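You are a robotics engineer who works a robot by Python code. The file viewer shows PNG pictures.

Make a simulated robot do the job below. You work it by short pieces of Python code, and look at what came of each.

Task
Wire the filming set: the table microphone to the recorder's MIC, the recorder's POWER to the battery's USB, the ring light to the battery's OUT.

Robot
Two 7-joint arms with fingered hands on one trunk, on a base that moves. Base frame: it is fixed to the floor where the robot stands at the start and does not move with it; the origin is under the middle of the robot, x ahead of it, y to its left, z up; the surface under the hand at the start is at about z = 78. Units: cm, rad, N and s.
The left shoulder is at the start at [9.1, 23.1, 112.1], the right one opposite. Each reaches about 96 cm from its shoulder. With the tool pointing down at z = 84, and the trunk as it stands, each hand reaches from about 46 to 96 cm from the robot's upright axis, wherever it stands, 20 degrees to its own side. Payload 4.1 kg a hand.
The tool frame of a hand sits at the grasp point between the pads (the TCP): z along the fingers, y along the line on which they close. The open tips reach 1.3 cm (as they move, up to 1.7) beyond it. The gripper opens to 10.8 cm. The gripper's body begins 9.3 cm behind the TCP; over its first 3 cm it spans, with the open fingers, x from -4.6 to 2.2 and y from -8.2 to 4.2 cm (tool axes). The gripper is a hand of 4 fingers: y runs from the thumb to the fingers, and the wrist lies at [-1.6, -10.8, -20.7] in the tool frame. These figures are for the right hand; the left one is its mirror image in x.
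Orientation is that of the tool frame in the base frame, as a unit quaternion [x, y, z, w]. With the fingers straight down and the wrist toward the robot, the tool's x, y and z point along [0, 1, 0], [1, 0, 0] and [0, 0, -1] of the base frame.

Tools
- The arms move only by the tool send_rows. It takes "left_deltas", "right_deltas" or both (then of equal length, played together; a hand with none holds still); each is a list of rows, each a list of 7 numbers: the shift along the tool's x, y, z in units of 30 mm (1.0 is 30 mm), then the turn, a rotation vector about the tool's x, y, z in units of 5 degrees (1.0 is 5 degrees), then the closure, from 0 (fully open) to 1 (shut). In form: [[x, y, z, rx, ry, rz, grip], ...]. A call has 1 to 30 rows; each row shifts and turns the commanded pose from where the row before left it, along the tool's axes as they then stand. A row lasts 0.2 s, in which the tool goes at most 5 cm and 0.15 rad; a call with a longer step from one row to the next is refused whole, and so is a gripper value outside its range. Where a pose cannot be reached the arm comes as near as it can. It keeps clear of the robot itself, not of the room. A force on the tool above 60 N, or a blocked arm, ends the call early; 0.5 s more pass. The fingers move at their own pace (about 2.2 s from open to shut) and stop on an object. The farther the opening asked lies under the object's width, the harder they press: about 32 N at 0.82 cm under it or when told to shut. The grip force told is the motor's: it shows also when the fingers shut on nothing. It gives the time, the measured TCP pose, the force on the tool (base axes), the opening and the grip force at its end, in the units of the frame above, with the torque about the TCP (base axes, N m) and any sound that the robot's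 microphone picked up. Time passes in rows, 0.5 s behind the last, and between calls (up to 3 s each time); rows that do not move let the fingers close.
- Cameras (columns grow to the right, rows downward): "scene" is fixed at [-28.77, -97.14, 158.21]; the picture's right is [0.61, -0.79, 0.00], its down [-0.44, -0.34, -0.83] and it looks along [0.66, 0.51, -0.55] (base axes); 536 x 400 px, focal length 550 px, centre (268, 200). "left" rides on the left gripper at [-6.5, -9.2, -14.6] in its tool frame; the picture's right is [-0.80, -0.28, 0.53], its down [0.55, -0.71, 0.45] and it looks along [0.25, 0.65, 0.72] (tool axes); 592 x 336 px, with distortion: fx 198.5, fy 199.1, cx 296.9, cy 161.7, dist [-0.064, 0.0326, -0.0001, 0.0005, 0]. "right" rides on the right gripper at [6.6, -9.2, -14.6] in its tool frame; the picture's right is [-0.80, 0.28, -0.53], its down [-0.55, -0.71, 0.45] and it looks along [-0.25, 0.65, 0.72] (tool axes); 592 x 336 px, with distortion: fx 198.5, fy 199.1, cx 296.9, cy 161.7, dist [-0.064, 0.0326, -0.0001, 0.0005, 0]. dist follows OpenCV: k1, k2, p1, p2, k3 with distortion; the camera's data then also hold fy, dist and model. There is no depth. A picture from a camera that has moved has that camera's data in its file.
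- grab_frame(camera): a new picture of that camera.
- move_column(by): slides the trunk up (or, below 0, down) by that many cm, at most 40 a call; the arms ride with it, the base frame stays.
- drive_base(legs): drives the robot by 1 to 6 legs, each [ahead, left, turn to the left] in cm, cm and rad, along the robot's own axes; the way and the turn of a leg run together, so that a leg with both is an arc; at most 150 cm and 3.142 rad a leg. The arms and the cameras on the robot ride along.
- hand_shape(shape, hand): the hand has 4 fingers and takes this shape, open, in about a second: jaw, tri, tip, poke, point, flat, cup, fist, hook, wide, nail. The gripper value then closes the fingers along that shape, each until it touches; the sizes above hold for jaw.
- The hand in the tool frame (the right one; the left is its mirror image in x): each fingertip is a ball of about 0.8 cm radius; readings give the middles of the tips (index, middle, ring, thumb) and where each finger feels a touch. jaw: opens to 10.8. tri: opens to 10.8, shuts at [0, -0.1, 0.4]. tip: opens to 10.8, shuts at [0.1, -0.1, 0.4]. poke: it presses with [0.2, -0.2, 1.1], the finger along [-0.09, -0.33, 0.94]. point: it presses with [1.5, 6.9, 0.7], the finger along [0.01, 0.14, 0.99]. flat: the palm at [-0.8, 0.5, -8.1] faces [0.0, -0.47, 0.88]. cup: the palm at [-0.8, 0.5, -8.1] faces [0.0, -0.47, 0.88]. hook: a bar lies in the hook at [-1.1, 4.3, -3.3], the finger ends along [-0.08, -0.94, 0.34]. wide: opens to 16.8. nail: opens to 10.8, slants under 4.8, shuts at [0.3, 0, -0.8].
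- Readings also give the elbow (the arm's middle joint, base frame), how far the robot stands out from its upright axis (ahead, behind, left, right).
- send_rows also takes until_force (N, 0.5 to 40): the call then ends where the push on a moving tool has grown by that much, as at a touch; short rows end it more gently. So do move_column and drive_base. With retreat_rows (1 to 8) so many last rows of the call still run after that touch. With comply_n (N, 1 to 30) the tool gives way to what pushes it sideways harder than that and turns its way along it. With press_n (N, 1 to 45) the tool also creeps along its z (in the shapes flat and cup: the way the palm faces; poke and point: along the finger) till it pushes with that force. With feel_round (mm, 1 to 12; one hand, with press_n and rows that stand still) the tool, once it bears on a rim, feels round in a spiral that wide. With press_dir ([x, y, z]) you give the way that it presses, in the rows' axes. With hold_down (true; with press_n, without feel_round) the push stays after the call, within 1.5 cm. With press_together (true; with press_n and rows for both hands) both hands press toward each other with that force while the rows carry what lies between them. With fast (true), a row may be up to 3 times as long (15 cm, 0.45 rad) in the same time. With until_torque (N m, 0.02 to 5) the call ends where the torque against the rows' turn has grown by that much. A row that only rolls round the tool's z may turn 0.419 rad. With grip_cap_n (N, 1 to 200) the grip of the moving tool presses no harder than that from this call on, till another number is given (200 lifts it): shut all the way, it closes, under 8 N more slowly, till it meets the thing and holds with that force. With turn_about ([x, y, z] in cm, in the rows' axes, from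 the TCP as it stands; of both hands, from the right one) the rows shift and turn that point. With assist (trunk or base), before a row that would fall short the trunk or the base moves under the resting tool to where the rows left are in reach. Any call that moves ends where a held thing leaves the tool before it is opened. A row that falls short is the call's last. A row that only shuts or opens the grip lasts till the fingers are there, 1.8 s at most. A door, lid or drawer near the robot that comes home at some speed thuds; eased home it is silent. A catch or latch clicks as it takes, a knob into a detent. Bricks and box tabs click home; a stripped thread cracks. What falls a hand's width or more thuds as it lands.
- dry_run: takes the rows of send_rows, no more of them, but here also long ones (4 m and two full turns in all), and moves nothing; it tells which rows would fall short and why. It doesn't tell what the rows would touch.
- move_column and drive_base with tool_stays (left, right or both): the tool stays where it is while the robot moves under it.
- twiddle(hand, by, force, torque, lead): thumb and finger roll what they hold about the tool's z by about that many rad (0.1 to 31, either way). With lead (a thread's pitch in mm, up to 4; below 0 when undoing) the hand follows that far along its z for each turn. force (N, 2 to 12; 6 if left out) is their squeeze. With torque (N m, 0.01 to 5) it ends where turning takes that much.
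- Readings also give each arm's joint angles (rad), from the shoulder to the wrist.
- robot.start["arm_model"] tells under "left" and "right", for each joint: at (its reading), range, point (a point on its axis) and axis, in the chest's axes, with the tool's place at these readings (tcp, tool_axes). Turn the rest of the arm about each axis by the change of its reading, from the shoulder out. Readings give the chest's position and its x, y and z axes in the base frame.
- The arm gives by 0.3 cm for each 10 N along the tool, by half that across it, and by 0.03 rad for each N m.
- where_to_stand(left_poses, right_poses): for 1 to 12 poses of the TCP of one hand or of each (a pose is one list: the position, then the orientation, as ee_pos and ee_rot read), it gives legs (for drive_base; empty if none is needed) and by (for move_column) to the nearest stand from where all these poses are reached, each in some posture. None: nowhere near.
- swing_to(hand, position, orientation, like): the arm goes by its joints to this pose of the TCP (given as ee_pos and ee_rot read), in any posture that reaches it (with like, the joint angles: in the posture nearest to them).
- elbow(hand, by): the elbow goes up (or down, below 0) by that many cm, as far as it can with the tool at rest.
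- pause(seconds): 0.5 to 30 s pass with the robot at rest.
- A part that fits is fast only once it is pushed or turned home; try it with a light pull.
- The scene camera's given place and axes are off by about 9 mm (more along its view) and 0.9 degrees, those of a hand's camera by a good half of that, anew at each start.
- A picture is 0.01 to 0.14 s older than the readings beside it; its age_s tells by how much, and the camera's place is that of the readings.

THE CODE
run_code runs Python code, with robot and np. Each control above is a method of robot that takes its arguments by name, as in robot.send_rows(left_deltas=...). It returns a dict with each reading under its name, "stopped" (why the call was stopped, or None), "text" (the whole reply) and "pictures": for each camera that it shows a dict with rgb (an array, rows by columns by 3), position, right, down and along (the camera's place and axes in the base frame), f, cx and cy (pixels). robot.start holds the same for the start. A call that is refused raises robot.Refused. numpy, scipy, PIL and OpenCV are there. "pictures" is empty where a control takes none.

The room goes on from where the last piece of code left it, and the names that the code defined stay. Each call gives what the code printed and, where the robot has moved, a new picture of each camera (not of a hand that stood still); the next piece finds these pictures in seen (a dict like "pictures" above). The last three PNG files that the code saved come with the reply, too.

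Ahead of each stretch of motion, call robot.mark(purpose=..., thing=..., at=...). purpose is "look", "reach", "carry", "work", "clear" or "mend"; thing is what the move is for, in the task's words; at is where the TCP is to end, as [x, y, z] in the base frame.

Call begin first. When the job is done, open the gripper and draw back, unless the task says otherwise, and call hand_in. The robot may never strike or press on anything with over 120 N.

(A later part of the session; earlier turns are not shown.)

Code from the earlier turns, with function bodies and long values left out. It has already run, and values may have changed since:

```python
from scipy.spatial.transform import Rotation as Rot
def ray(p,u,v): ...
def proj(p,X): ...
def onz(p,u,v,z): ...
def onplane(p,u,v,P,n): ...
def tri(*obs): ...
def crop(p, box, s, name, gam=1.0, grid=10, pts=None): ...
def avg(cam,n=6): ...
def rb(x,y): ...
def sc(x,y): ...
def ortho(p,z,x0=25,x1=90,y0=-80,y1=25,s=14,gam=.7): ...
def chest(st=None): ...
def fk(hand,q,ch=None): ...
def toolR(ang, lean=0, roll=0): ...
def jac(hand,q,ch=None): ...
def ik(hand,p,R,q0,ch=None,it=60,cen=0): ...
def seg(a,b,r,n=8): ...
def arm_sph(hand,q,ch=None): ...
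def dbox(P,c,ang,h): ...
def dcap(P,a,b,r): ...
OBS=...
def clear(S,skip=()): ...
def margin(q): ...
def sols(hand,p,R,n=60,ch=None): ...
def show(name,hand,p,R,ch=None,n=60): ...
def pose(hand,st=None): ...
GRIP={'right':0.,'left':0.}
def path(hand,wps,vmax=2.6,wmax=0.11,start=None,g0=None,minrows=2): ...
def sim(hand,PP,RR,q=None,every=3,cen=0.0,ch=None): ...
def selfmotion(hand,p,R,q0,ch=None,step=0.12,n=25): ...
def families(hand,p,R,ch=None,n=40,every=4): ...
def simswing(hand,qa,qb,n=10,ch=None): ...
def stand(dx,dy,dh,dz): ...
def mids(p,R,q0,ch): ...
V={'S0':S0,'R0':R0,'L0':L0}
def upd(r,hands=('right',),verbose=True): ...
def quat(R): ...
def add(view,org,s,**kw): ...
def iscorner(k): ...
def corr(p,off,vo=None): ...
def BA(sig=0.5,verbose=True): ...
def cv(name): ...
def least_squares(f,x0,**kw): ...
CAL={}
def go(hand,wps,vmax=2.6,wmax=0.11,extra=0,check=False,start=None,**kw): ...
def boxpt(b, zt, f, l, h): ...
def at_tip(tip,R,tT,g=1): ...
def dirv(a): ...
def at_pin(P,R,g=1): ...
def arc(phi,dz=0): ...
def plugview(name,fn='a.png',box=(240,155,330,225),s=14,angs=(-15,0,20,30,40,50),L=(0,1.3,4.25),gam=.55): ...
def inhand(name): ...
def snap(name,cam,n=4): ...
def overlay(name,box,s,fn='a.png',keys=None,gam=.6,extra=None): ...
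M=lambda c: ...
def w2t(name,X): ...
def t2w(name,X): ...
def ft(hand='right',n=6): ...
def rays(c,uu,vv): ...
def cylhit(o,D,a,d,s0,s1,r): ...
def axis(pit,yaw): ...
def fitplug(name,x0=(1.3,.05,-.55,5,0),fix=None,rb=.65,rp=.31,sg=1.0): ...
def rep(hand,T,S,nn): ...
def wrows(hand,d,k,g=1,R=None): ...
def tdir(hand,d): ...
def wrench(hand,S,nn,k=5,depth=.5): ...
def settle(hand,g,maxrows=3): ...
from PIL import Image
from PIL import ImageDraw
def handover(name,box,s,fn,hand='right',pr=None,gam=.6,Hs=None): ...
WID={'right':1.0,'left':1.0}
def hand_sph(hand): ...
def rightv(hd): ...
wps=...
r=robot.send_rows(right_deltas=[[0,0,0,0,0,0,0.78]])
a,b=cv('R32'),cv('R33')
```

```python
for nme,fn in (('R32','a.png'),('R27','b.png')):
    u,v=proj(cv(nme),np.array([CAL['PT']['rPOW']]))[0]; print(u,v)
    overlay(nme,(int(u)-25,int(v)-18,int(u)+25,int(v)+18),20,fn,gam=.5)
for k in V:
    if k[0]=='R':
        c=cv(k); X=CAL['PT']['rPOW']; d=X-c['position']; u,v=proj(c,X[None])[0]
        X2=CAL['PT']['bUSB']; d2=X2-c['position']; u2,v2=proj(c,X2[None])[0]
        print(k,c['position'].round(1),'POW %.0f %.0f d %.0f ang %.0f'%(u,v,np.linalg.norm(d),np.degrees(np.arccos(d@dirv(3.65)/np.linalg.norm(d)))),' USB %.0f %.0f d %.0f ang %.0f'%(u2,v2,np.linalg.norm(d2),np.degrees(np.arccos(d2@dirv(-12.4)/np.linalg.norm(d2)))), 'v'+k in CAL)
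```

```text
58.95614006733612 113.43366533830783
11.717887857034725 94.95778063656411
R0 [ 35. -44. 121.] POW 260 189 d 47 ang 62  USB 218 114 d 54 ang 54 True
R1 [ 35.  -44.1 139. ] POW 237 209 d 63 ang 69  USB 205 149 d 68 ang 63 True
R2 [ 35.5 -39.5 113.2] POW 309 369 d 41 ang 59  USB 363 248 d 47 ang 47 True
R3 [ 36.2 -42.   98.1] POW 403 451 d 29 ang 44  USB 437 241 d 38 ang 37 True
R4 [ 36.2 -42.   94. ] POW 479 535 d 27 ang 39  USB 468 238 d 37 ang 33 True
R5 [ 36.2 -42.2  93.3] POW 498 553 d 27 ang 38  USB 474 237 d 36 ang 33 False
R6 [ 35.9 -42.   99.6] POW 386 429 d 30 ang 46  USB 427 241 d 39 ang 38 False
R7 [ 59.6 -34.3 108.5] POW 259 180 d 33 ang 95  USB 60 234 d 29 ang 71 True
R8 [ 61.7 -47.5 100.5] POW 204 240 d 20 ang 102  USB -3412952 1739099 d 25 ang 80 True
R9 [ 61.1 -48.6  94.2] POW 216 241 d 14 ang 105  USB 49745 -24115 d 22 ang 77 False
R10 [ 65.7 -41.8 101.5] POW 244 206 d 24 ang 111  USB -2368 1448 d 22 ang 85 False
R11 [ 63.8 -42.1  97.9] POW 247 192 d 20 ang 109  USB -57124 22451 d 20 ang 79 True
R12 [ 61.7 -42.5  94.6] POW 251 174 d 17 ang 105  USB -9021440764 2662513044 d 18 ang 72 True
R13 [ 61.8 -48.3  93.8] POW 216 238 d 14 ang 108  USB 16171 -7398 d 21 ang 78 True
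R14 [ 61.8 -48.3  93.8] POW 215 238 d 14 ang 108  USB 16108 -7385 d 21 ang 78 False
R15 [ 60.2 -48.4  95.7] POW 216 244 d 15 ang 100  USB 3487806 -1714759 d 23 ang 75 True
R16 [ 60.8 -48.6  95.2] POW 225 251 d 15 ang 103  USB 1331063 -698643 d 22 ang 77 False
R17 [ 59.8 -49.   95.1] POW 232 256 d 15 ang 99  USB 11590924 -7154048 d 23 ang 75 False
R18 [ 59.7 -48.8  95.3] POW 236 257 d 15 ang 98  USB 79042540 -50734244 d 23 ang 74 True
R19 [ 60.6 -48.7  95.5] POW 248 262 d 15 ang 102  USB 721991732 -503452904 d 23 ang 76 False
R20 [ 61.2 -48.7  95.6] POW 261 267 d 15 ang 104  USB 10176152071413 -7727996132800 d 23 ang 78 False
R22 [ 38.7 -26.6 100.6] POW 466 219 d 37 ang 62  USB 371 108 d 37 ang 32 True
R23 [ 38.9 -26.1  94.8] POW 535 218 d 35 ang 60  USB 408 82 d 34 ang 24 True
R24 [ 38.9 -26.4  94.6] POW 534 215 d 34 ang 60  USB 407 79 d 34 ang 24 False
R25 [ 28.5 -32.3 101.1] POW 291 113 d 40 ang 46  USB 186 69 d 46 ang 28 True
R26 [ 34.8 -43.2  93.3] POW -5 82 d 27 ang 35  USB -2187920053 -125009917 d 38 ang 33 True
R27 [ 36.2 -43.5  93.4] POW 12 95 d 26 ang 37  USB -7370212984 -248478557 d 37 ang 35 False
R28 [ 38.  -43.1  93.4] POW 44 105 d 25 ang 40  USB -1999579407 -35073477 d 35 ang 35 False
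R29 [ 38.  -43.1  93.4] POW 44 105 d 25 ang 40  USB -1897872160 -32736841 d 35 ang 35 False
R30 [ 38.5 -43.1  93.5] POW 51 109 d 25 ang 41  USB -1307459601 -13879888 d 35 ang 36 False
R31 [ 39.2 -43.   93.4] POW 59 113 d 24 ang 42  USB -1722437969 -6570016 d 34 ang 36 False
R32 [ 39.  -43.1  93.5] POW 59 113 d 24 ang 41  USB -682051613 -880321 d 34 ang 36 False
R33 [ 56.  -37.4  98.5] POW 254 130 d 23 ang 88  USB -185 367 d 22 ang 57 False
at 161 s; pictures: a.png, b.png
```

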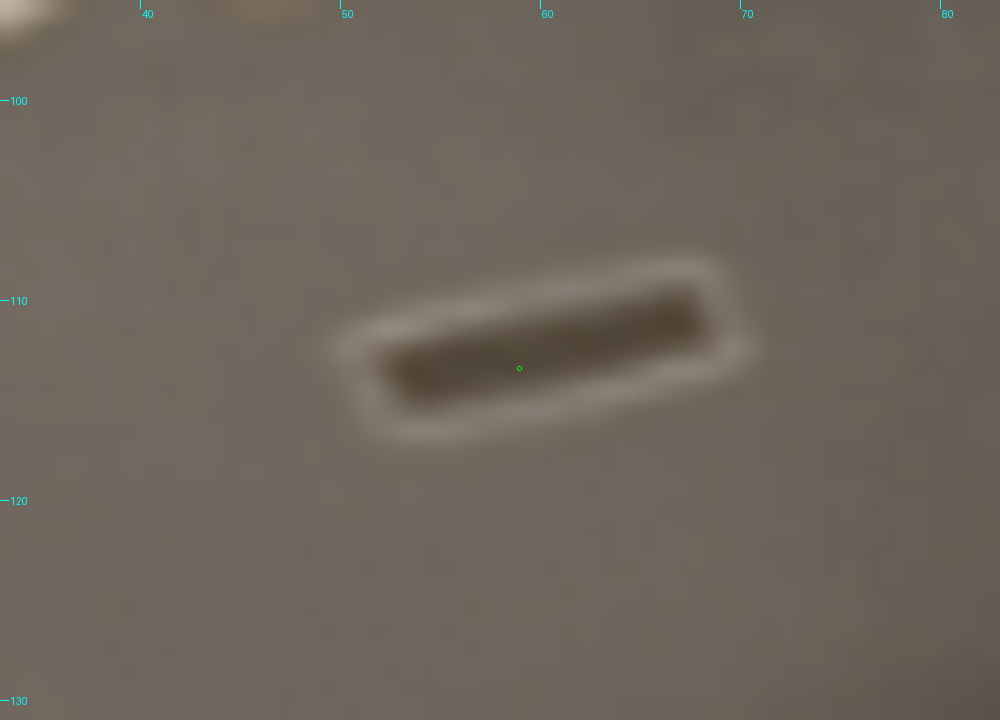

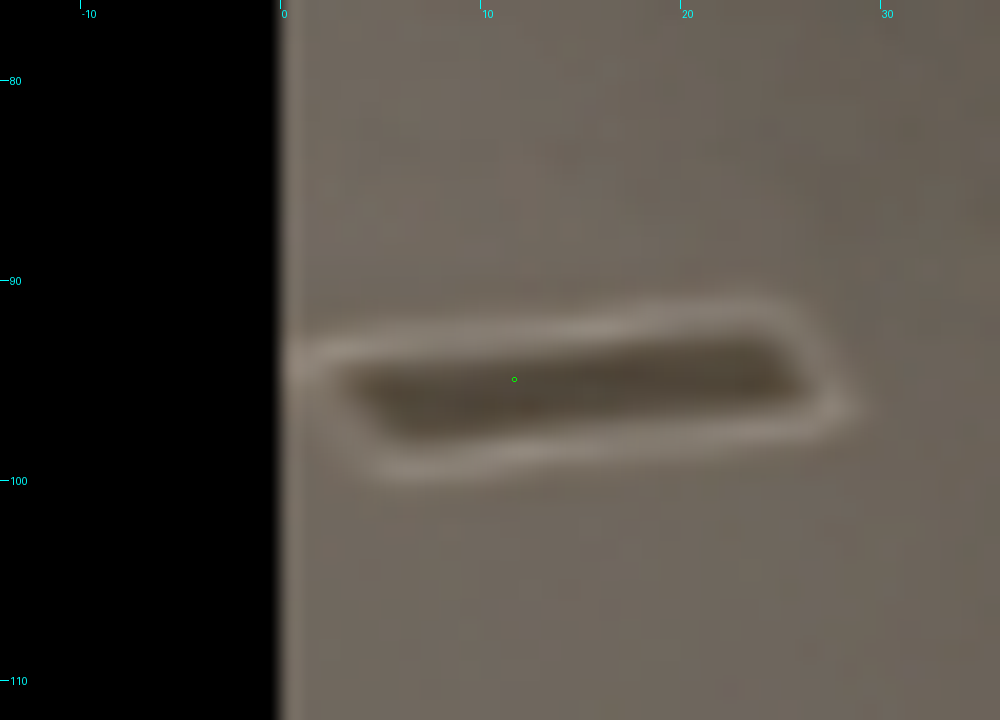

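```python
def faceview(name,S,nn,w=3,h=2,s=150,gam=.6):
    import cv2
    c=cv(name); l=np.array([nn[1],-nn[0],0]); a=(np.arange(int(2*w*s))+.5)/s-w; b=h-(np.arange(int(2*h*s))+.5)/s
    X=S+a[None,:,None]*l+b[:,None,None]*np.array([0,0,1.]); uv=proj(c,X.reshape(-1,3)).reshape(len(b),len(a),2).astype(np.float32)-.5
    im=cv2.remap((255*(c['rgb']/255.)**gam).astype(np.uint8),uv[...,0],uv[...,1],cv2.INTER_CUBIC); im=Image.fromarray(im); d=ImageDraw.Draw(im)
    for i in np.arange(-w,w+.1,.5):
        for j in np.arange(-h,h+.1,.5):
            x,y=(i+w)*s,(h-j)*s; rr=3 if i==0 and j==0 else 1; d.ellipse([x-rr,y-rr,x+rr,y+rr],outline=(0,255,0))
    return im
def hcat(ims,fn,cols=3):
    W=max(i.width for i in ims);H=max(i.height for i in ims); o=Image.new('RGB',(W*cols,H*(-(-len(ims)//cols))))
    for k,i in enumerate(ims): o.paste(i,(k%cols*W,k//cols*H))
    o.save(fn)
POW=CAL['PT']['rPOW'].copy(); USB=CAL['PT']['bUSB'].copy(); nr=dirv(3.65); nb=dirv(-12.4)
hcat([faceview(k,POW,nr,1.5,1,130) for k in ['R32','R29','R27','R23','R22','R25']]+[faceview(k,USB,nb,1.5,1,130) for k in ['R4','R5','R3','R23','R24','R22']],'b.png')
robot.mark(purpose='reach',thing="white cable's USB-C plug",at=[51.9,-44.1,78.3])
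p0,R0=pose('right'); Rc=toolR(-4,10,5)
wps=[(np.array([52.0,-43.95,81.3]),Rc,0.59),(np.array([51.85,-43.95,78.65]),Rc,0.59)]
go('right',wps,vmax=1.3,until_force=5)
snap('R34','right',4)
ortho(cv('R34'),79.05,47,57,-51,-41,90,0.9).save('a.png')
```

```text
t 163.4 stopped: None
right pos [ 51.8  -43.85  78.83] head -5.1 x [ 0.98 -0.09  0.17] z [ 0.18  0.07 -0.98] F [0.1, -0.9, 0.5] T [0.04, 0.02, -0.01] w 4.46 ff 0.1
   q [ 0.3   0.95 -0.82  1.92  0.39 -1.76  2.55] ('mic', 10.4) ('micbase', 0.9) elbow [18.81, -53.13, 105.17] tips [0.03, 2.97, -0.8] [-0.11, -3.13, -0.9]
   | right joints allow a turn about the tool's z of: [0.698, -6.283]
at 163 s; pictures: scene, right, b.png, a.png
```

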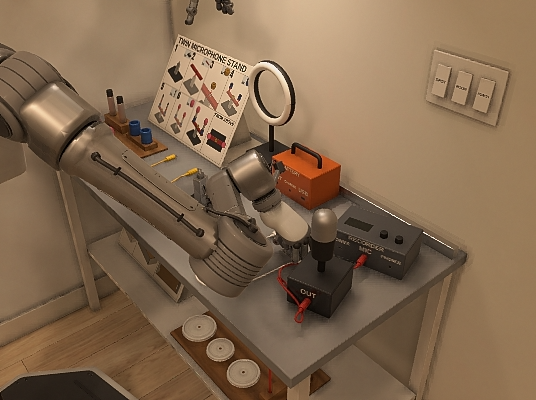

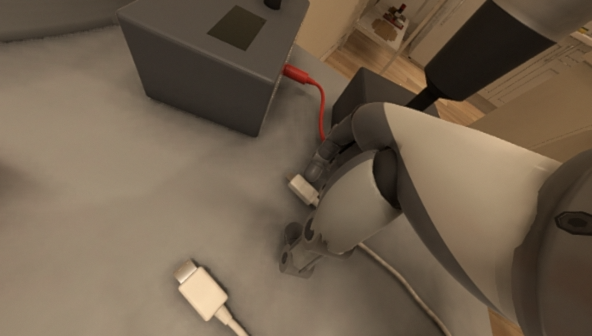

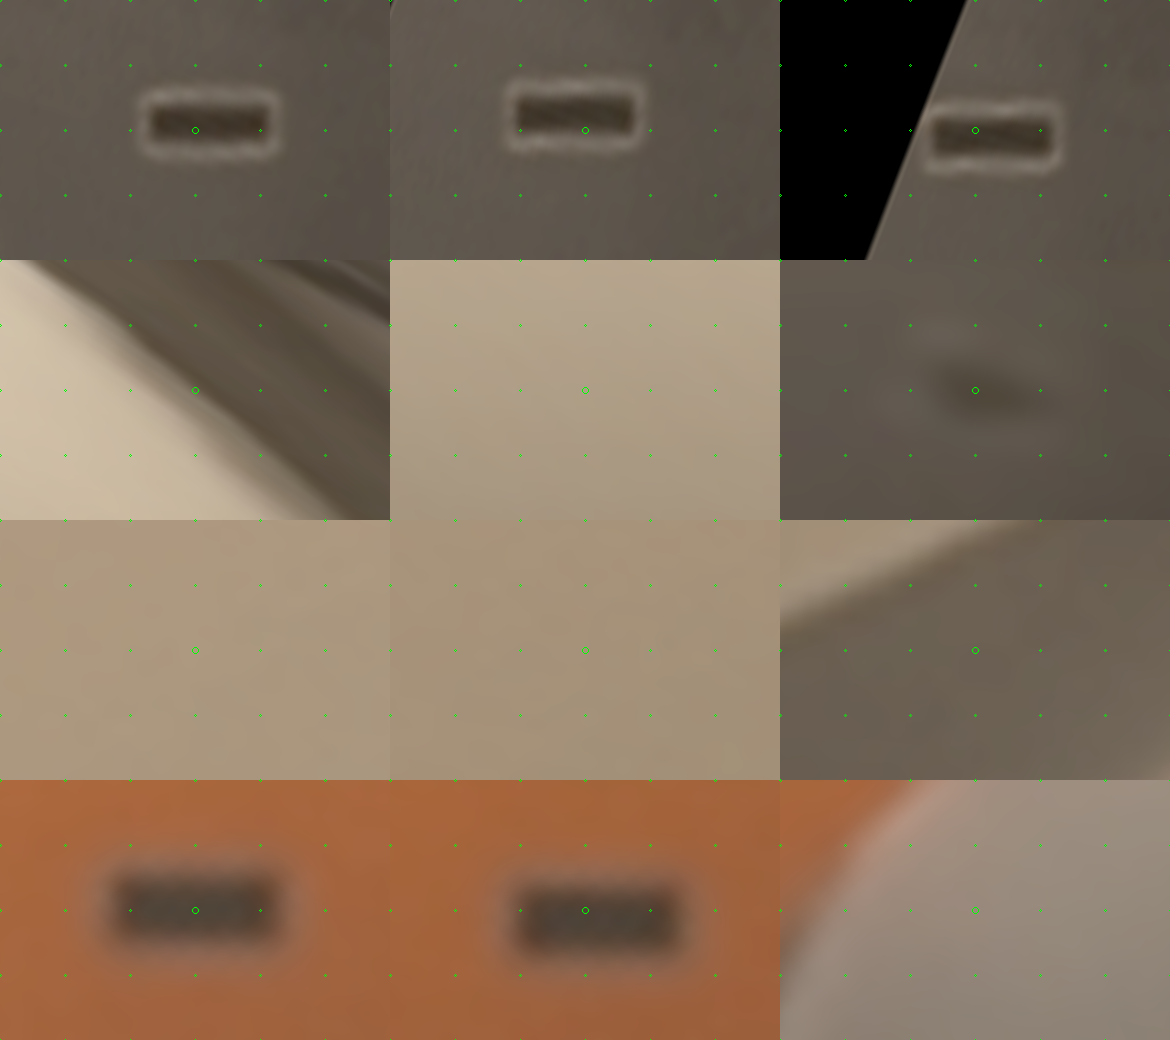

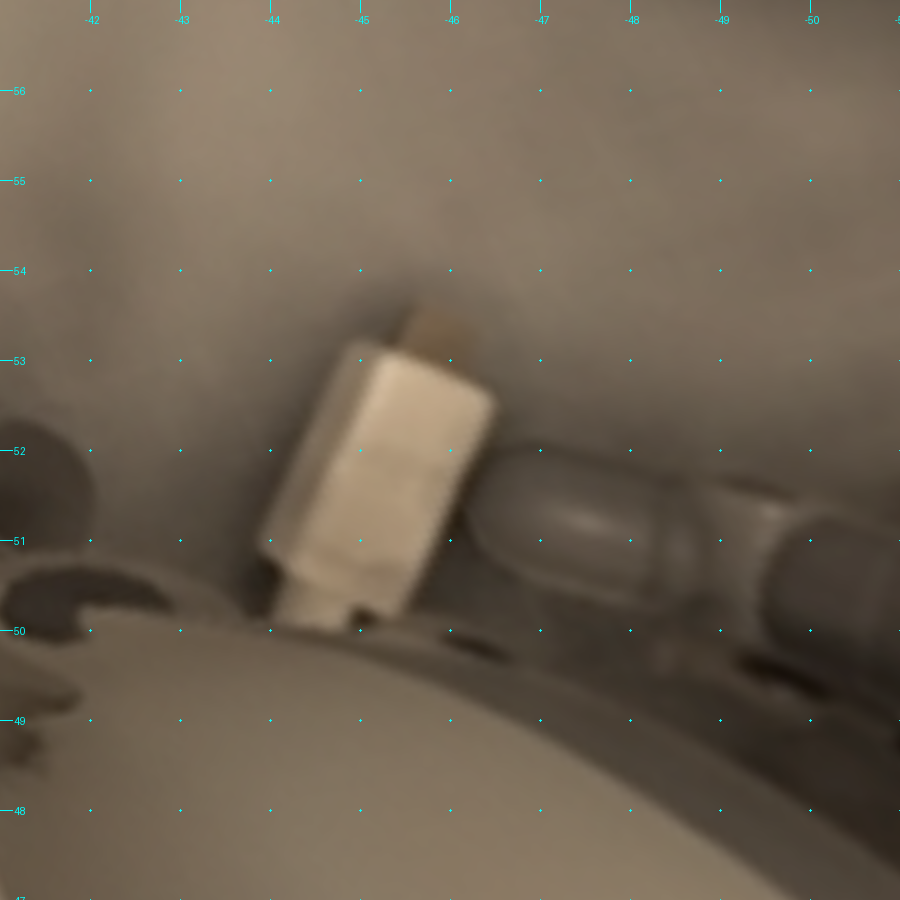

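```python
settle('right',0.59)
rows=[list(map(float,np.r_[pose('right')[1].T@np.array([-0.03,0.05,0])/3,0,0,0,g])) for g in np.linspace(0.62,0.81,6)]+[[0,0,0,0,0,0,0.81]]
r=robot.send_rows(right_deltas=rows,press_n=2,press_dir=tdir('right',[0,0,-1]),grip_cap_n=5); upd(r); GRIP['right']=0.81
snap('R35','right',4)
ortho(cv('R35'),79.05,47,57,-51,-41,90,0.9).save('a.png')
```

```text
t 165.4 stopped: None
right pos [ 51.84 -43.82  78.32] head -5.2 x [ 0.98 -0.09  0.18] z [ 0.18  0.07 -0.98] F [-0.3, -0.3, 4.1] T [-0.1, 0.03, -0.03] w 4.5 ff 0.0
   q [ 0.29  0.95 -0.83  1.91  0.38 -1.75  2.55] ('mic', 10.4) ('micbase', 0.7) elbow [19.18, -52.88, 104.63] tips [0.11, 3.01, -0.74] [-0.11, -3.13, -0.9]
   | left_mean force: [-0.06, -0.08, -0.06]
   | right_mean force: [0.03, -0.25, 1.32]
   | right_touch: [[-0.49, 2.69, -0.02], -, -, -]
   | right joints allow a turn about the tool's z of: [0.698, -6.283]
t 167.9 stopped: None
right pos [ 51.66 -43.49  77.99] head -5.2 x [ 0.98 -0.09  0.18] z [ 0.18  0.07 -0.98] F [-0.9, 1.6, 3.1] T [-0.06, 0.03, -0.01] w 2.15 ff 0.0
   q [ 0.29  0.94 -0.83  1.91  0.38 -1.75  2.56] ('mic', 10.6) ('micbase', 0.9) elbow [18.81, -52.83, 104.14] tips [0.24, 1.56, -0.96] [0.0, -1.95, -0.88]
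   | right_touch: [[-0.26, 1.29, -0.21], -, -, -]
   | right joints allow a turn about the tool's z of: [0.698, -6.283]
at 168 s; pictures: scene, right, a.png
```

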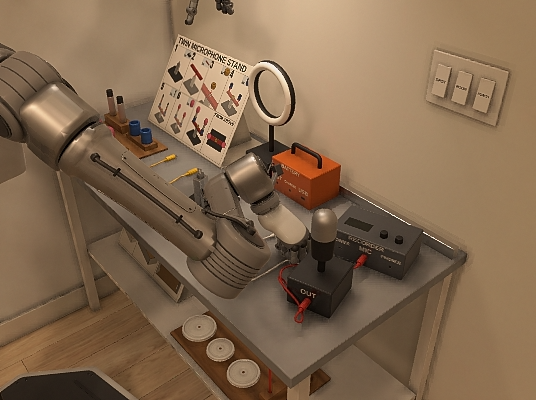

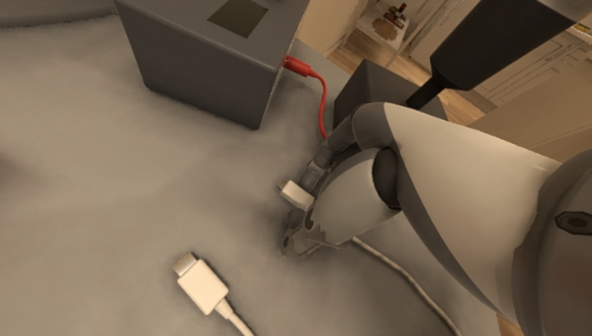

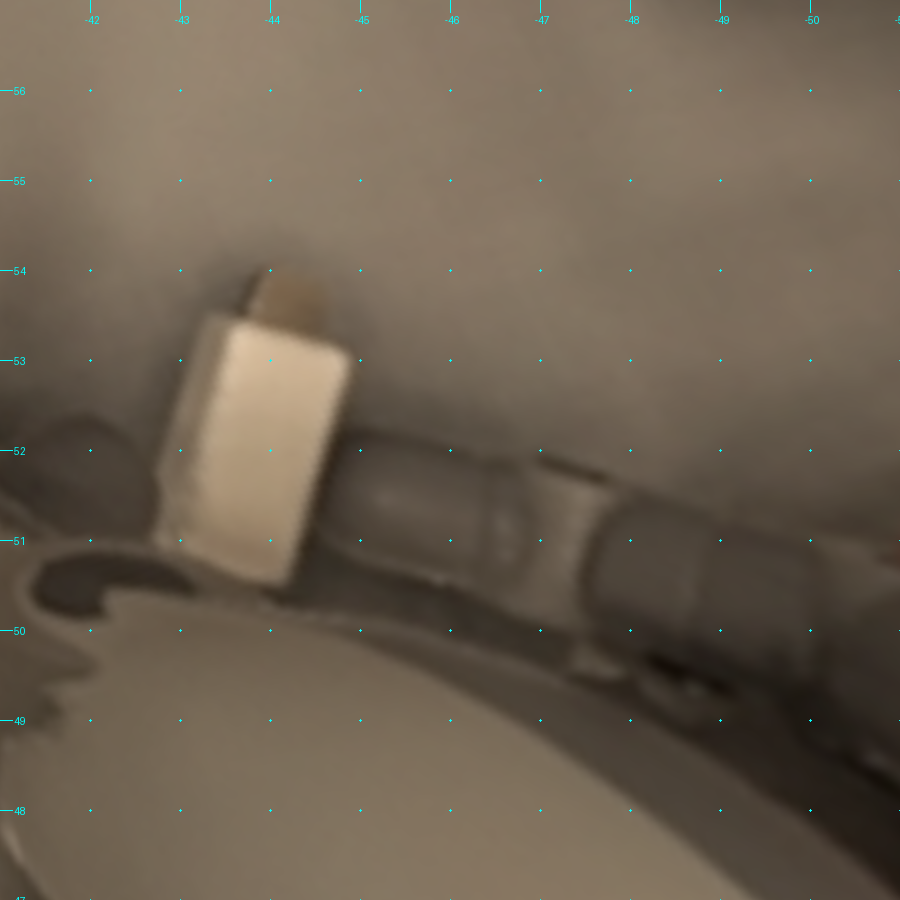

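```python
Rc=toolR(-12.5,11,3.5)
pt=np.array([51.88,-43.55,0])-Rc@np.array([0.15,0,-0.6]); pt[2]=78.04
rows,PP,RR=path('right',[(pt,Rc,0.81)],vmax=1,wmax=0.07); print(len(rows),pt)
r=robot.send_rows(right_deltas=rows,press_n=1.5,press_dir=tdir('right',[0,0,-1])); upd(r)
r=robot.send_rows(right_deltas=[[0,0,0,0,0,0,1]]*5,press_n=3,press_dir=tdir('right',[0,0,-1]),grip_cap_n=5); upd(r); GRIP['right']=1
snap('R36','right',4)
ortho(cv('R36'),79.05,47,57,-51,-41,90,0.9).save('a.png')
```

```text
4 [ 51.86 -43.51  78.04]
t 169.3 stopped: None
right pos [ 51.67 -43.48  78.21] head -12.9 x [ 0.96 -0.22  0.19] z [ 0.2   0.02 -0.98] F [-0.8, 0.6, 3.8] T [-0.07, 0.02, -0.02] w 2.15 ff 0.0
   q [ 0.31  0.88 -0.8   1.87  0.38 -1.85  2.65] ('mic', 10.7) ('micbase', 0.6) elbow [19.55, -51.24, 102.88] tips [0.19, 1.9, -0.72] [0.0, -1.95, -0.88]
   | right_touch: [[-0.45, 1.58, 0.0], -, -, -]
   | right joints allow a turn about the tool's z of: [0.524, -6.283]
t 171.7 stopped: None
right pos [ 51.7  -43.6   78.04] head -12.9 x [ 0.96 -0.22  0.19] z [ 0.2   0.02 -0.98] F [-1.2, -0.8, 3.3] T [-0.01, -0.01, 0.01] w 1.05 ff 4.7
   q [ 0.3   0.88 -0.8   1.87  0.38 -1.85  2.65] ('mic', 10.8) ('micbase', 0.6) elbow [19.96, -51.25, 103.21] tips [0.33, 1.18, -0.81] [0.1, -1.38, -0.88]
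   | left_mean force: [0.14, 0.24, 0.01]
   | right_mean force: [-1.08, 0.17, 2.95]
   | right_touch: [[0.26, 0.75, -0.54], -, -, [0.05, -0.79, -0.86]]
   | right joints allow a turn about the tool's z of: [0.524, -6.283]
at 172 s; pictures: scene, right, a.png
```

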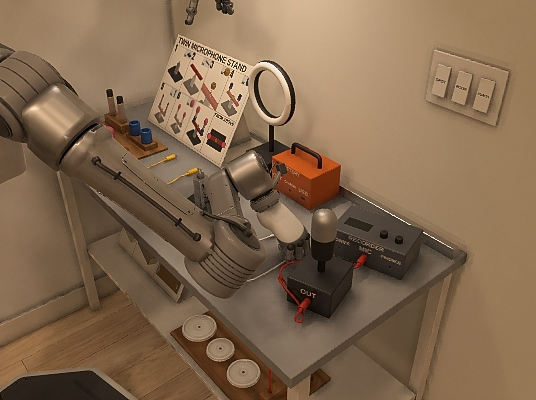

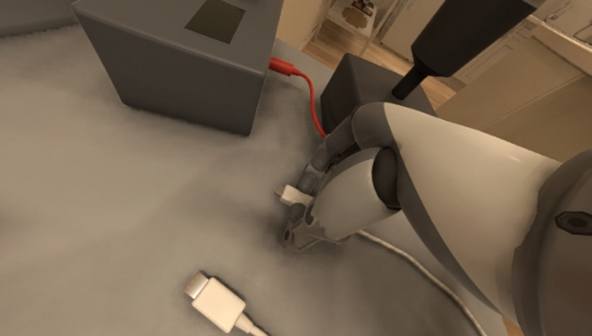

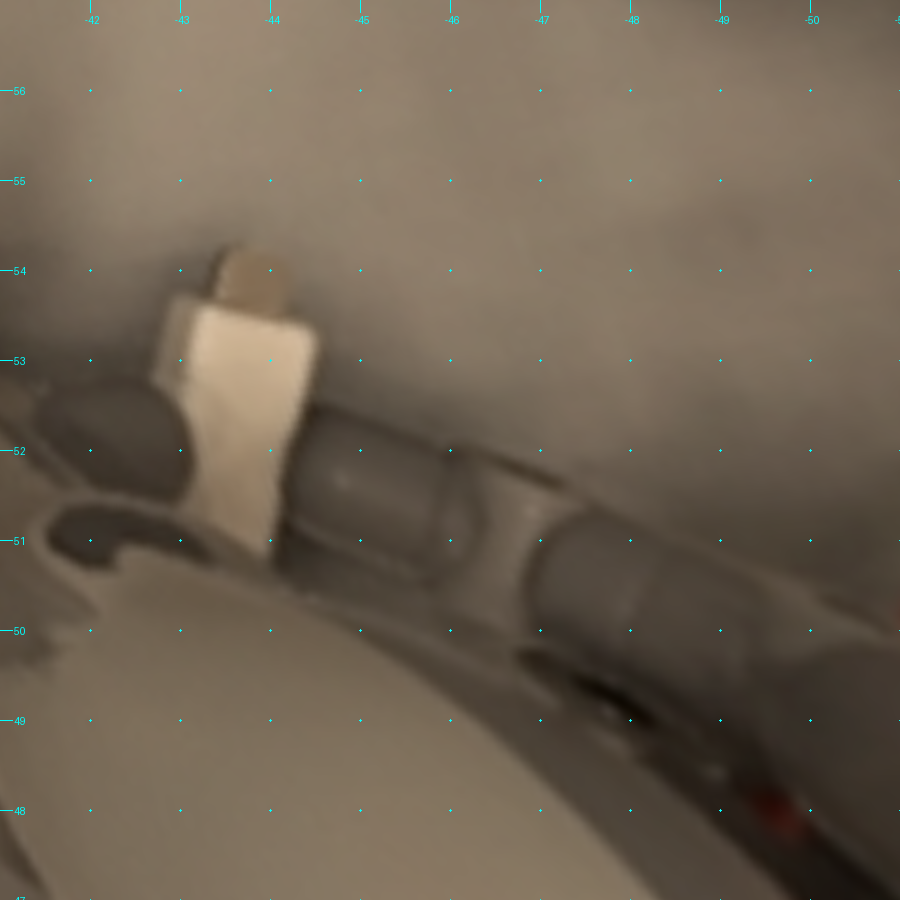

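```python
def plugframe(C,hd,pitch=0,roll=0):
    # x forward, y left, z up; pitch>0 nose up; roll>0 left side up
    return np.array(C,float),Rot.from_euler('ZYX',[hd,-pitch,roll],degrees=True).as_matrix()
def boxedges(x0,x1,w,h):
    P=np.array([[x,y,z] for x in(x0,x1) for y in(-w/2,w/2) for z in(-h/2,h/2)])
    return [(P[i],P[j]) for i in range(8) for j in range(i) if bin(i^j).count('1')==1]
def drawplug(cam,rgbp,F,dims,box,s,gam=.8):
    C,R=F; L,W,H,l,w,h=dims
    im=crop(rgbp,box,s,'tmp.png',gam); d=ImageDraw.Draw(im)
    for E,col in((boxedges(-L,0,W,H),(0,255,0)),(boxedges(0,l,w,h),(255,0,0))):
        for a,b in E:
            uv=(proj(cam,np.array([C+R@a,C+R@b]))-box[:2])*s; d.line([tuple(uv[0]),tuple(uv[1])],fill=col)
    return im
DC=(2.65,1.33,0.85,0.7,0.83,0.25)
F0=plugframe(np.array([51.38,-45.62,78.55])+1.325*dirv(-25.3),-25.3)
F36=plugframe([53.5,-43.8,78.52],-11.5)
hcat([drawplug(cv('R32'),V['R32'],F0,DC,(0,195,75,270),8),drawplug(cv('R33'),V['R33'],F0,DC,(270,183,310,223),15),
      drawplug(cv('R35'),V['R35'],plugframe([53.28,-44.22,78.52],-15),DC,(272,175,312,215),15),drawplug(cv('R36'),V['R36'],F36,DC,(270,175,310,215),15)],'a.png',2)
crop(V['R36'],(270,175,315,215),24,'b.png',.8)
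```

```text
at 172 s; pictures: tmp.png, a.png, b.png
```

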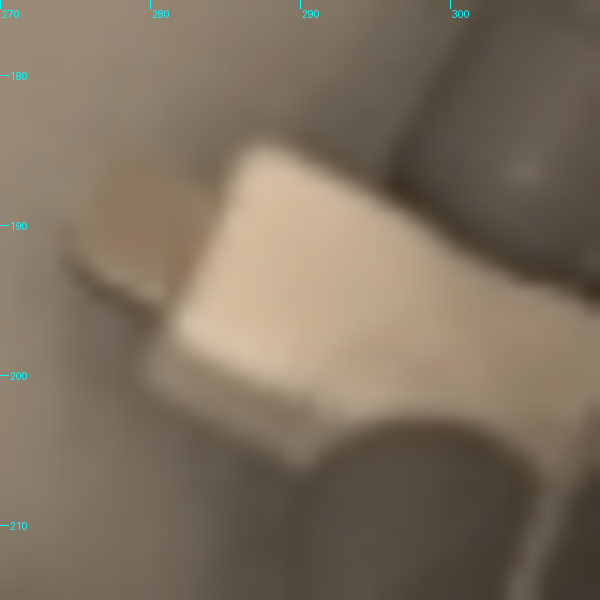

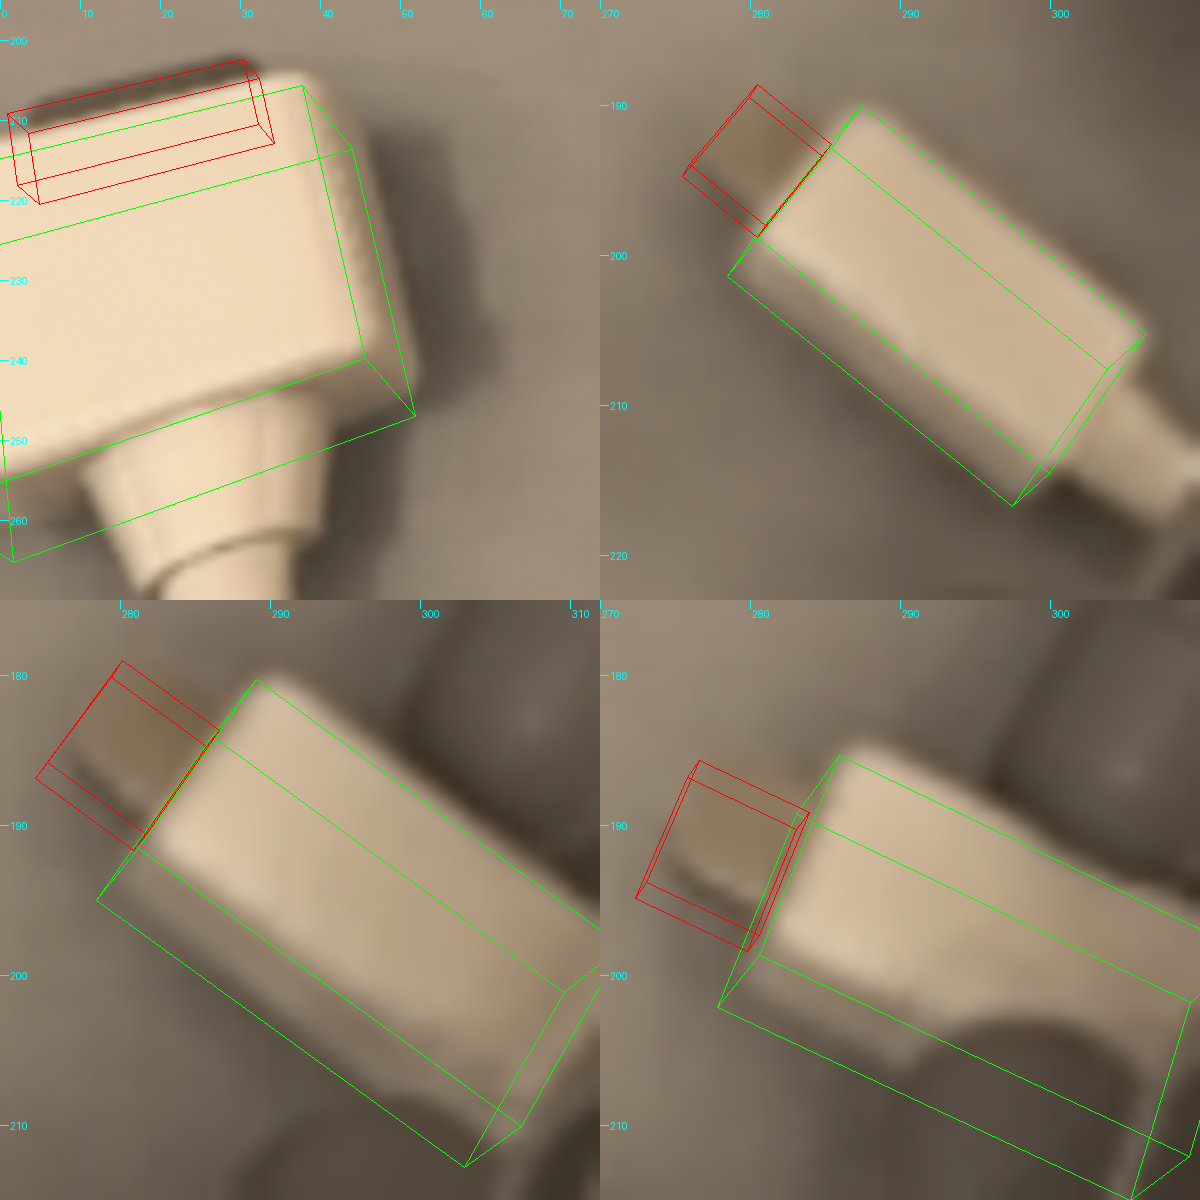

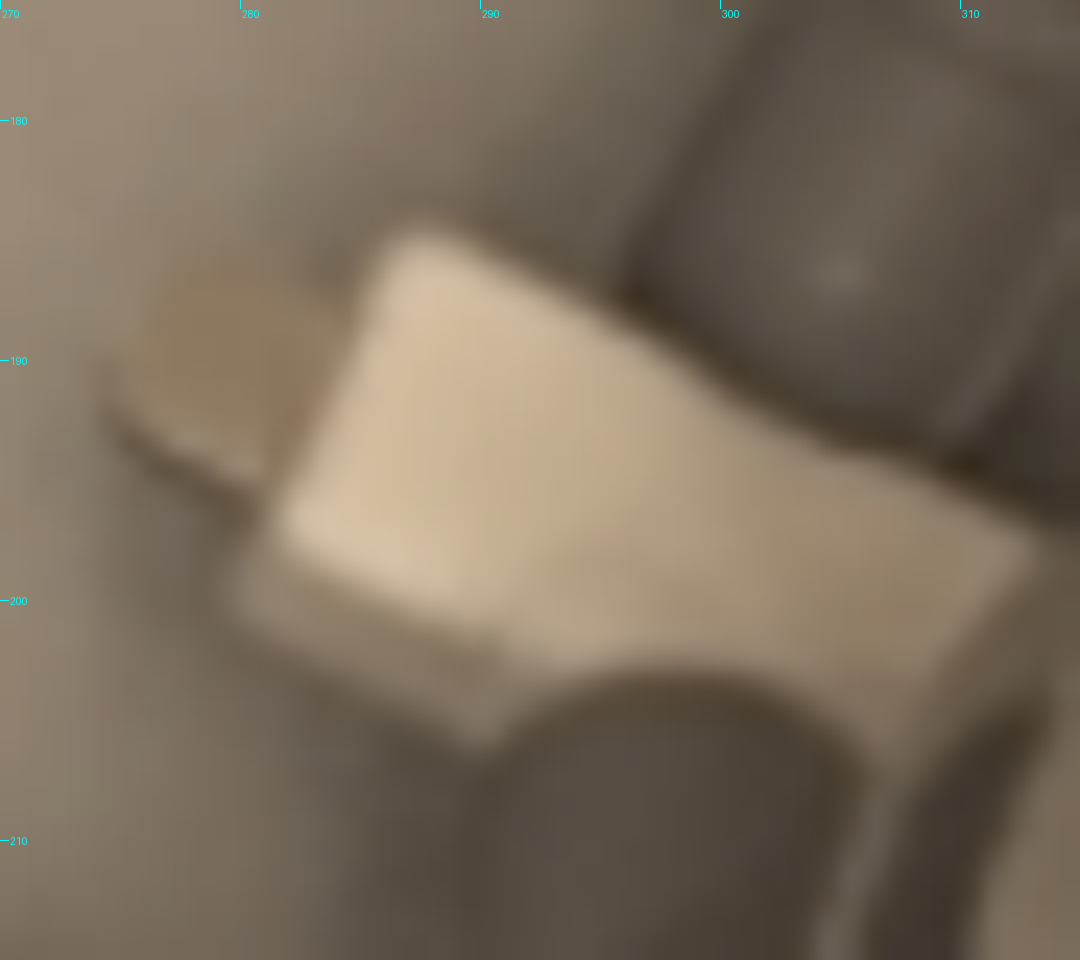

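```python
DC=(2.62,1.3,0.82,0.68,0.83,0.25)
F36=plugframe([53.43,-43.89,78.48],-11.5)
def F2t(name,F):
    C,R=F; c=w2t(name,C); return c,np.stack([w2t(name,C+R[:,i])-c for i in range(3)],1)
FT=F2t('R36',F36); print(FT)
drawplug(inhand('R36'),V['R36'],FT,DC,(270,175,315,215),20).save('a.png')
def pose_for(FT,l,tip,hd,pitch=0,roll=0):
    Rw=plugframe(tip,hd,pitch,roll)[1]; R=Rw@FT[1].T; return np.array(tip)-R@(FT[0]+l*FT[1][:,0]),R
POW=CAL['PT']['rPOW']+np.array([0,-0.05,0.03])
WID['right']=1.05
p1,R1=pose_for(FT,DC[3],POW-0.55*nr+[0,0,0.05],3.65); print(p1,R1)
p0,R0=pose('right')
pa=p0+[0.1,0,1.2]
pb,Rb=pose_for(FT,DC[3],[56.6,-45.3,81.2],-6)
pc,Rc_=pose_for(FT,DC[3],[57.0,-48.6,81.3],0)
wps=[(pa,R0,1),(pb,Rb,1),(pc,Rc_,1),(p1,R1,1)]
rows,PP,RR=path('right',wps,vmax=1.5)
sim('right',PP,RR,every=1)
print([round(float(OBS['rec']((p+R@(FT[0]+DC[3]*FT[1][:,0]))[None])[0]),2) for p,R in zip(PP,RR)])
```

```text
(array([ 1.86, -0.09, -0.23]), array([[ 0.98, -0.02,  0.19],
       [-0.01, -1.  , -0.06],
       [ 0.19,  0.06, -0.98]]))
[ 54.73 -52.    80.42] [[ 0.98  0.05  0.19]
 [ 0.04 -1.    0.07]
 [ 0.19 -0.06 -0.98]]
1 [ 51.7 -43.6  78.3] [ 0.31  0.88 -0.8   1.87  0.38 -1.85  2.64] 0.0 ('mic', 10.6) ('micbase', 1.0) [ 20. -51. 103.]
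2 [ 51.8 -43.6  79.1] [ 0.31  0.89 -0.79  1.88  0.39 -1.86  2.64] 0.01 ('mic', 10.5) ('micbase', 1.0) [ 20. -52. 103.]
3 [ 52.5 -43.9  80. ] [ 0.32  0.91 -0.79  1.89  0.4  -1.85  2.6 ] 0.02 ('mic', 10.0) ('micbase', 1.5) [ 20. -52. 104.]
4 [ 53.8 -44.7  80.5] [ 0.35  0.93 -0.79  1.87  0.41 -1.81  2.56] 0.0 ('mic', 9.1) ('micbase', 2.2) [ 21. -52. 105.]
5 [ 54.3 -45.6  80.6] [ 0.34  0.95 -0.79  1.86  0.41 -1.76  2.52] 0.0 ('mic', 8.6) ('micbase', 1.3) [ 21. -53. 106.]
6 [ 54.4 -46.9  80.7] [ 0.34  0.98 -0.79  1.85  0.41 -1.71  2.48] 0.0 ('mic', 8.1) ('micbase', 0.2) [ 20. -54. 106.]
7 [ 54.5 -48.3  80.7] [ 0.32  1.01 -0.79  1.85  0.41 -1.65  2.44] 0.0 ('mic', 7.3) ('micbase', 0.1) [ 20. -55. 107.]
8 [ 54.6 -49.7  80.7] [ 0.31  1.04 -0.79  1.83  0.42 -1.6   2.41] 0.0 ('mic', 6.3) ('micbase', 0.1) [ 19. -55. 108.]
9 [ 54.7 -51.   80.6] [ 0.3   1.06 -0.78  1.82  0.42 -1.56  2.38] 0.0 ('mic', 4.9) ('micbase', 0.1) [ 19. -56. 108.]
10 [ 54.7 -51.7  80.5] [ 0.3   1.08 -0.78  1.81  0.42 -1.53  2.36] 0.01 ('mic', 4.1) ('micbase', 0.1) [ 18. -56. 109.]
11 [ 54.7 -52.   80.4] [ 0.3   1.08 -0.78  1.8   0.42 -1.52  2.35] 0.0 ('mic', 3.9) ('micbase', 0.1) [ 18. -56. 109.]
[5.77, 5.77, 5.72, 5.13, 3.97, 3.04, 1.83, 0.69, 0.55, 0.56, 0.57, 0.58]
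at 172 s; pictures: tmp.png, a.png
```

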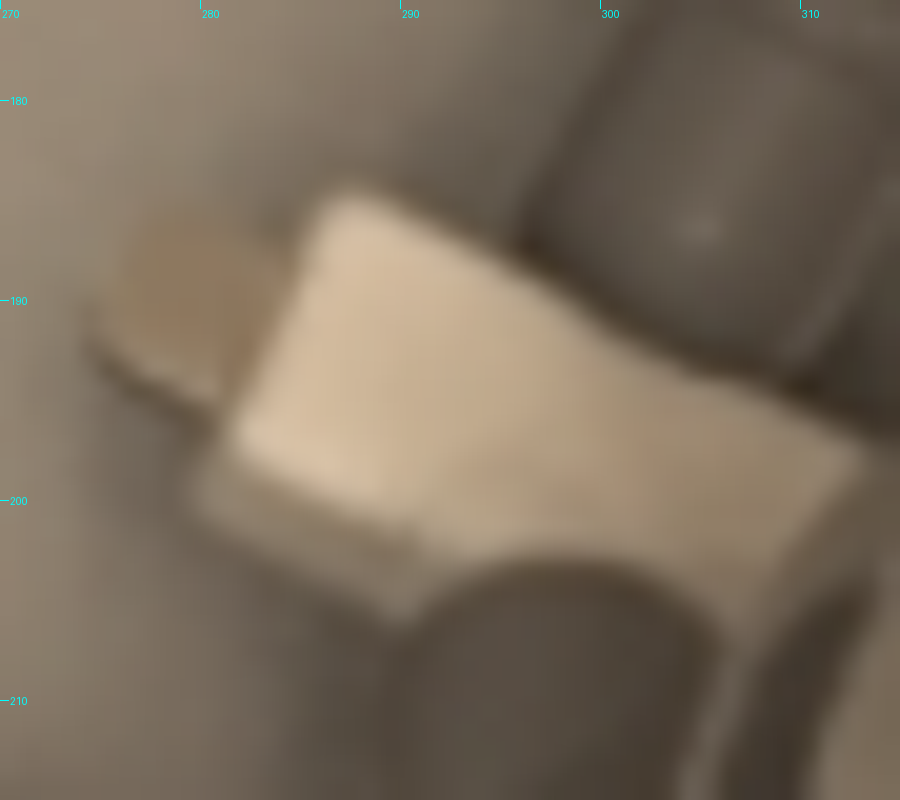

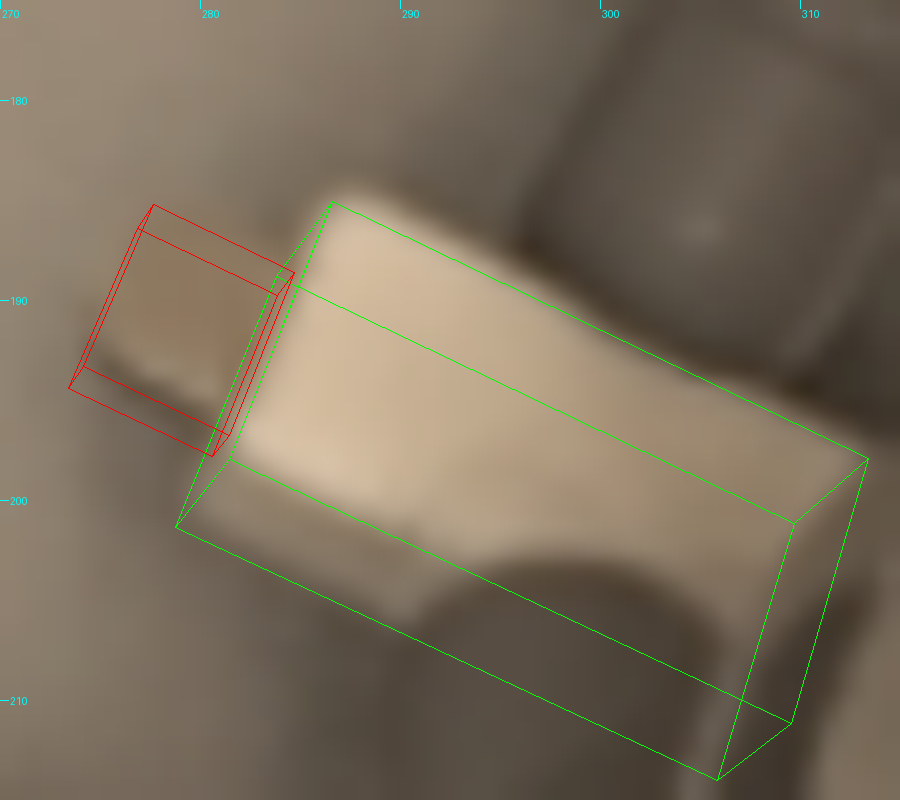

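```python
robot.mark(purpose='carry',thing="USB-C plug to the recorder's POWER",at=list(map(float,p1)))
r=robot.send_rows(right_deltas=[[0,0,0,0,0,0,1]],grip_cap_n=16); upd(r)
pb,Rb=pose_for(FT,DC[3],[56.8,-46.0,81.6],-3)
go('right',[(pa,R0,1),(pb,Rb,1)],vmax=1.3)
snap('R37','right',4)
hcat([drawplug(inhand('R36'),V['R36'],FT,DC,(270,175,315,215),14),drawplug(inhand('R37'),V['R37'],FT,DC,(270,175,315,215),14),crop(V['R36'],(270,175,315,215),14,'tmp.png',.8),crop(V['R37'],(270,175,315,215),14,'tmp.png',.8)],'a.png',2)
import os; os.remove('tmp.png')
```

```text
t 172.4 stopped: None
right pos [ 51.72 -43.61  78.01] head -12.9 x [ 0.96 -0.22  0.19] z [ 0.2   0.02 -0.98] F [-1.1, 0.5, 3.1] T [-0.02, 0.0, 0.03] w 1.01 ff 15.6
   q [ 0.31  0.88 -0.8   1.87  0.38 -1.85  2.65] ('mic', 10.7) ('micbase', 1.1) elbow [19.96, -51.25, 103.21] tips [0.35, 1.06, -0.85] [-0.01, -1.29, -0.9]
   | left_mean force: [0.25, -0.07, -0.01]
   | right_mean force: [-0.72, 0.11, 3.36]
   | right_touch: [[0.19, 0.66, -0.63], -, -, [0.13, -0.78, -0.94]]
   | right joints allow a turn about the tool's z of: [0.524, -6.283]
t 174.1 stopped: None
right pos [ 54.38 -45.84  80.9 ] head -4.3 x [ 0.98 -0.07  0.19] z [ 0.19  0.05 -0.98] F [-0.6, -0.1, -0.2] T [0.0, -0.02, 0.03] w 0.86 ff 7.1
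   q [ 0.33  0.96 -0.78  1.88  0.4  -1.75  2.49] ('mic', 8.7) ('micbase', 1.2) elbow [19.96, -53.12, 105.91] tips [0.23, 1.22, -0.66] [0.07, -1.4, -0.94]
   | right_touch: [[0.2, 0.74, -0.69], -, -, [0.11, -0.66, -0.86]]
   | right joints allow a turn about the tool's z of: [0.698, -6.283]
at 174 s; pictures: scene, right, a.png
```

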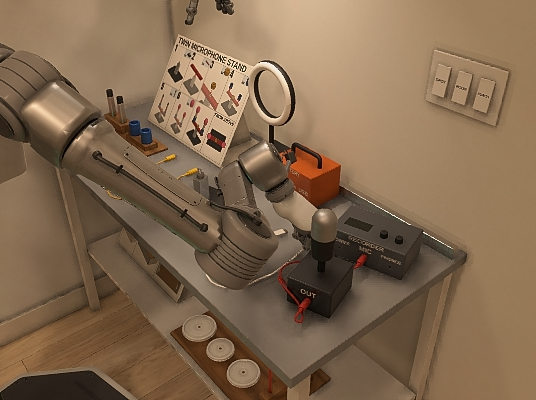

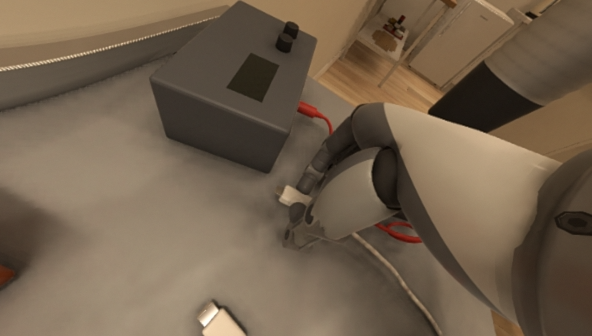

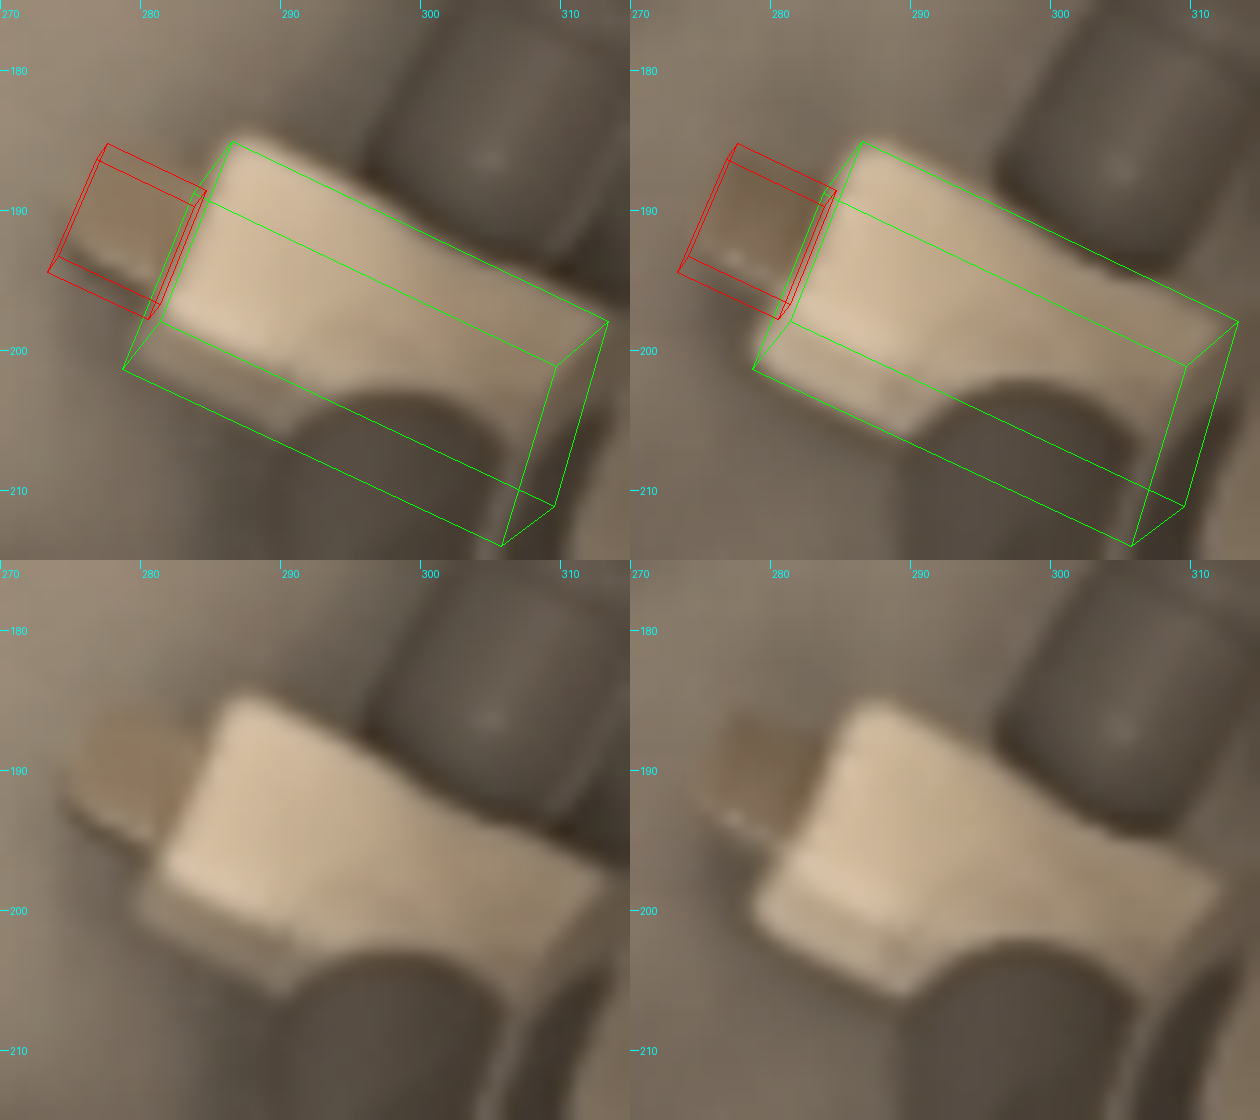

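```python
pc,Rc_=pose_for(FT,DC[3],[57.2,-48.9,81.6],2)
p1,R1=pose_for(FT,DC[3],POW-0.35*nr+[0,0,0.05],3.65)
go('right',[(pc,Rc_,1),(p1,R1,1)],vmax=1.3,until_force=4,grip_cap_n=18)
def tipT(): return FT[0]+DC[3]*FT[1][:,0]
rep('right',tipT(),POW,nr)
snap('R38','right',5); snap('S38','scene',5)
hcat([drawplug(inhand('R37'),V['R37'],FT,DC,(270,175,315,215),14),drawplug(inhand('R38'),V['R38'],FT,DC,(270,175,315,215),14)],'a.png',2)
overlay('R38',(220,120,360,260),8,'b.png'); os.remove('tmp.png')
```

```text
t 177.2 stopped: None
right pos [ 55.05 -52.04  80.36] head 2.1 x [0.98 0.04 0.18] z [ 0.18  0.07 -0.98] F [1.2, -0.6, 0.0] T [-0.05, 0.04, -0.02] w 0.97 ff 12.6
   q [ 0.3   1.07 -0.76  1.8   0.43 -1.54  2.34] ('mic', 4.1) ('micbase', 0.3) elbow [18.17, -56.04, 108.45] tips [0.32, 1.11, -0.76] [0.07, -1.4, -0.94]
   | right_touch: [[0.35, 0.65, -0.79], -, [-4.02, 2.31, -5.6], [0.13, -0.79, -0.85]]
   | right joints allow a turn about the tool's z of: [1.047, -6.283]
   tip: fwd -0.23 right 0.07 up -0.03
at 178 s; pictures: scene, right, a.png, b.png
```

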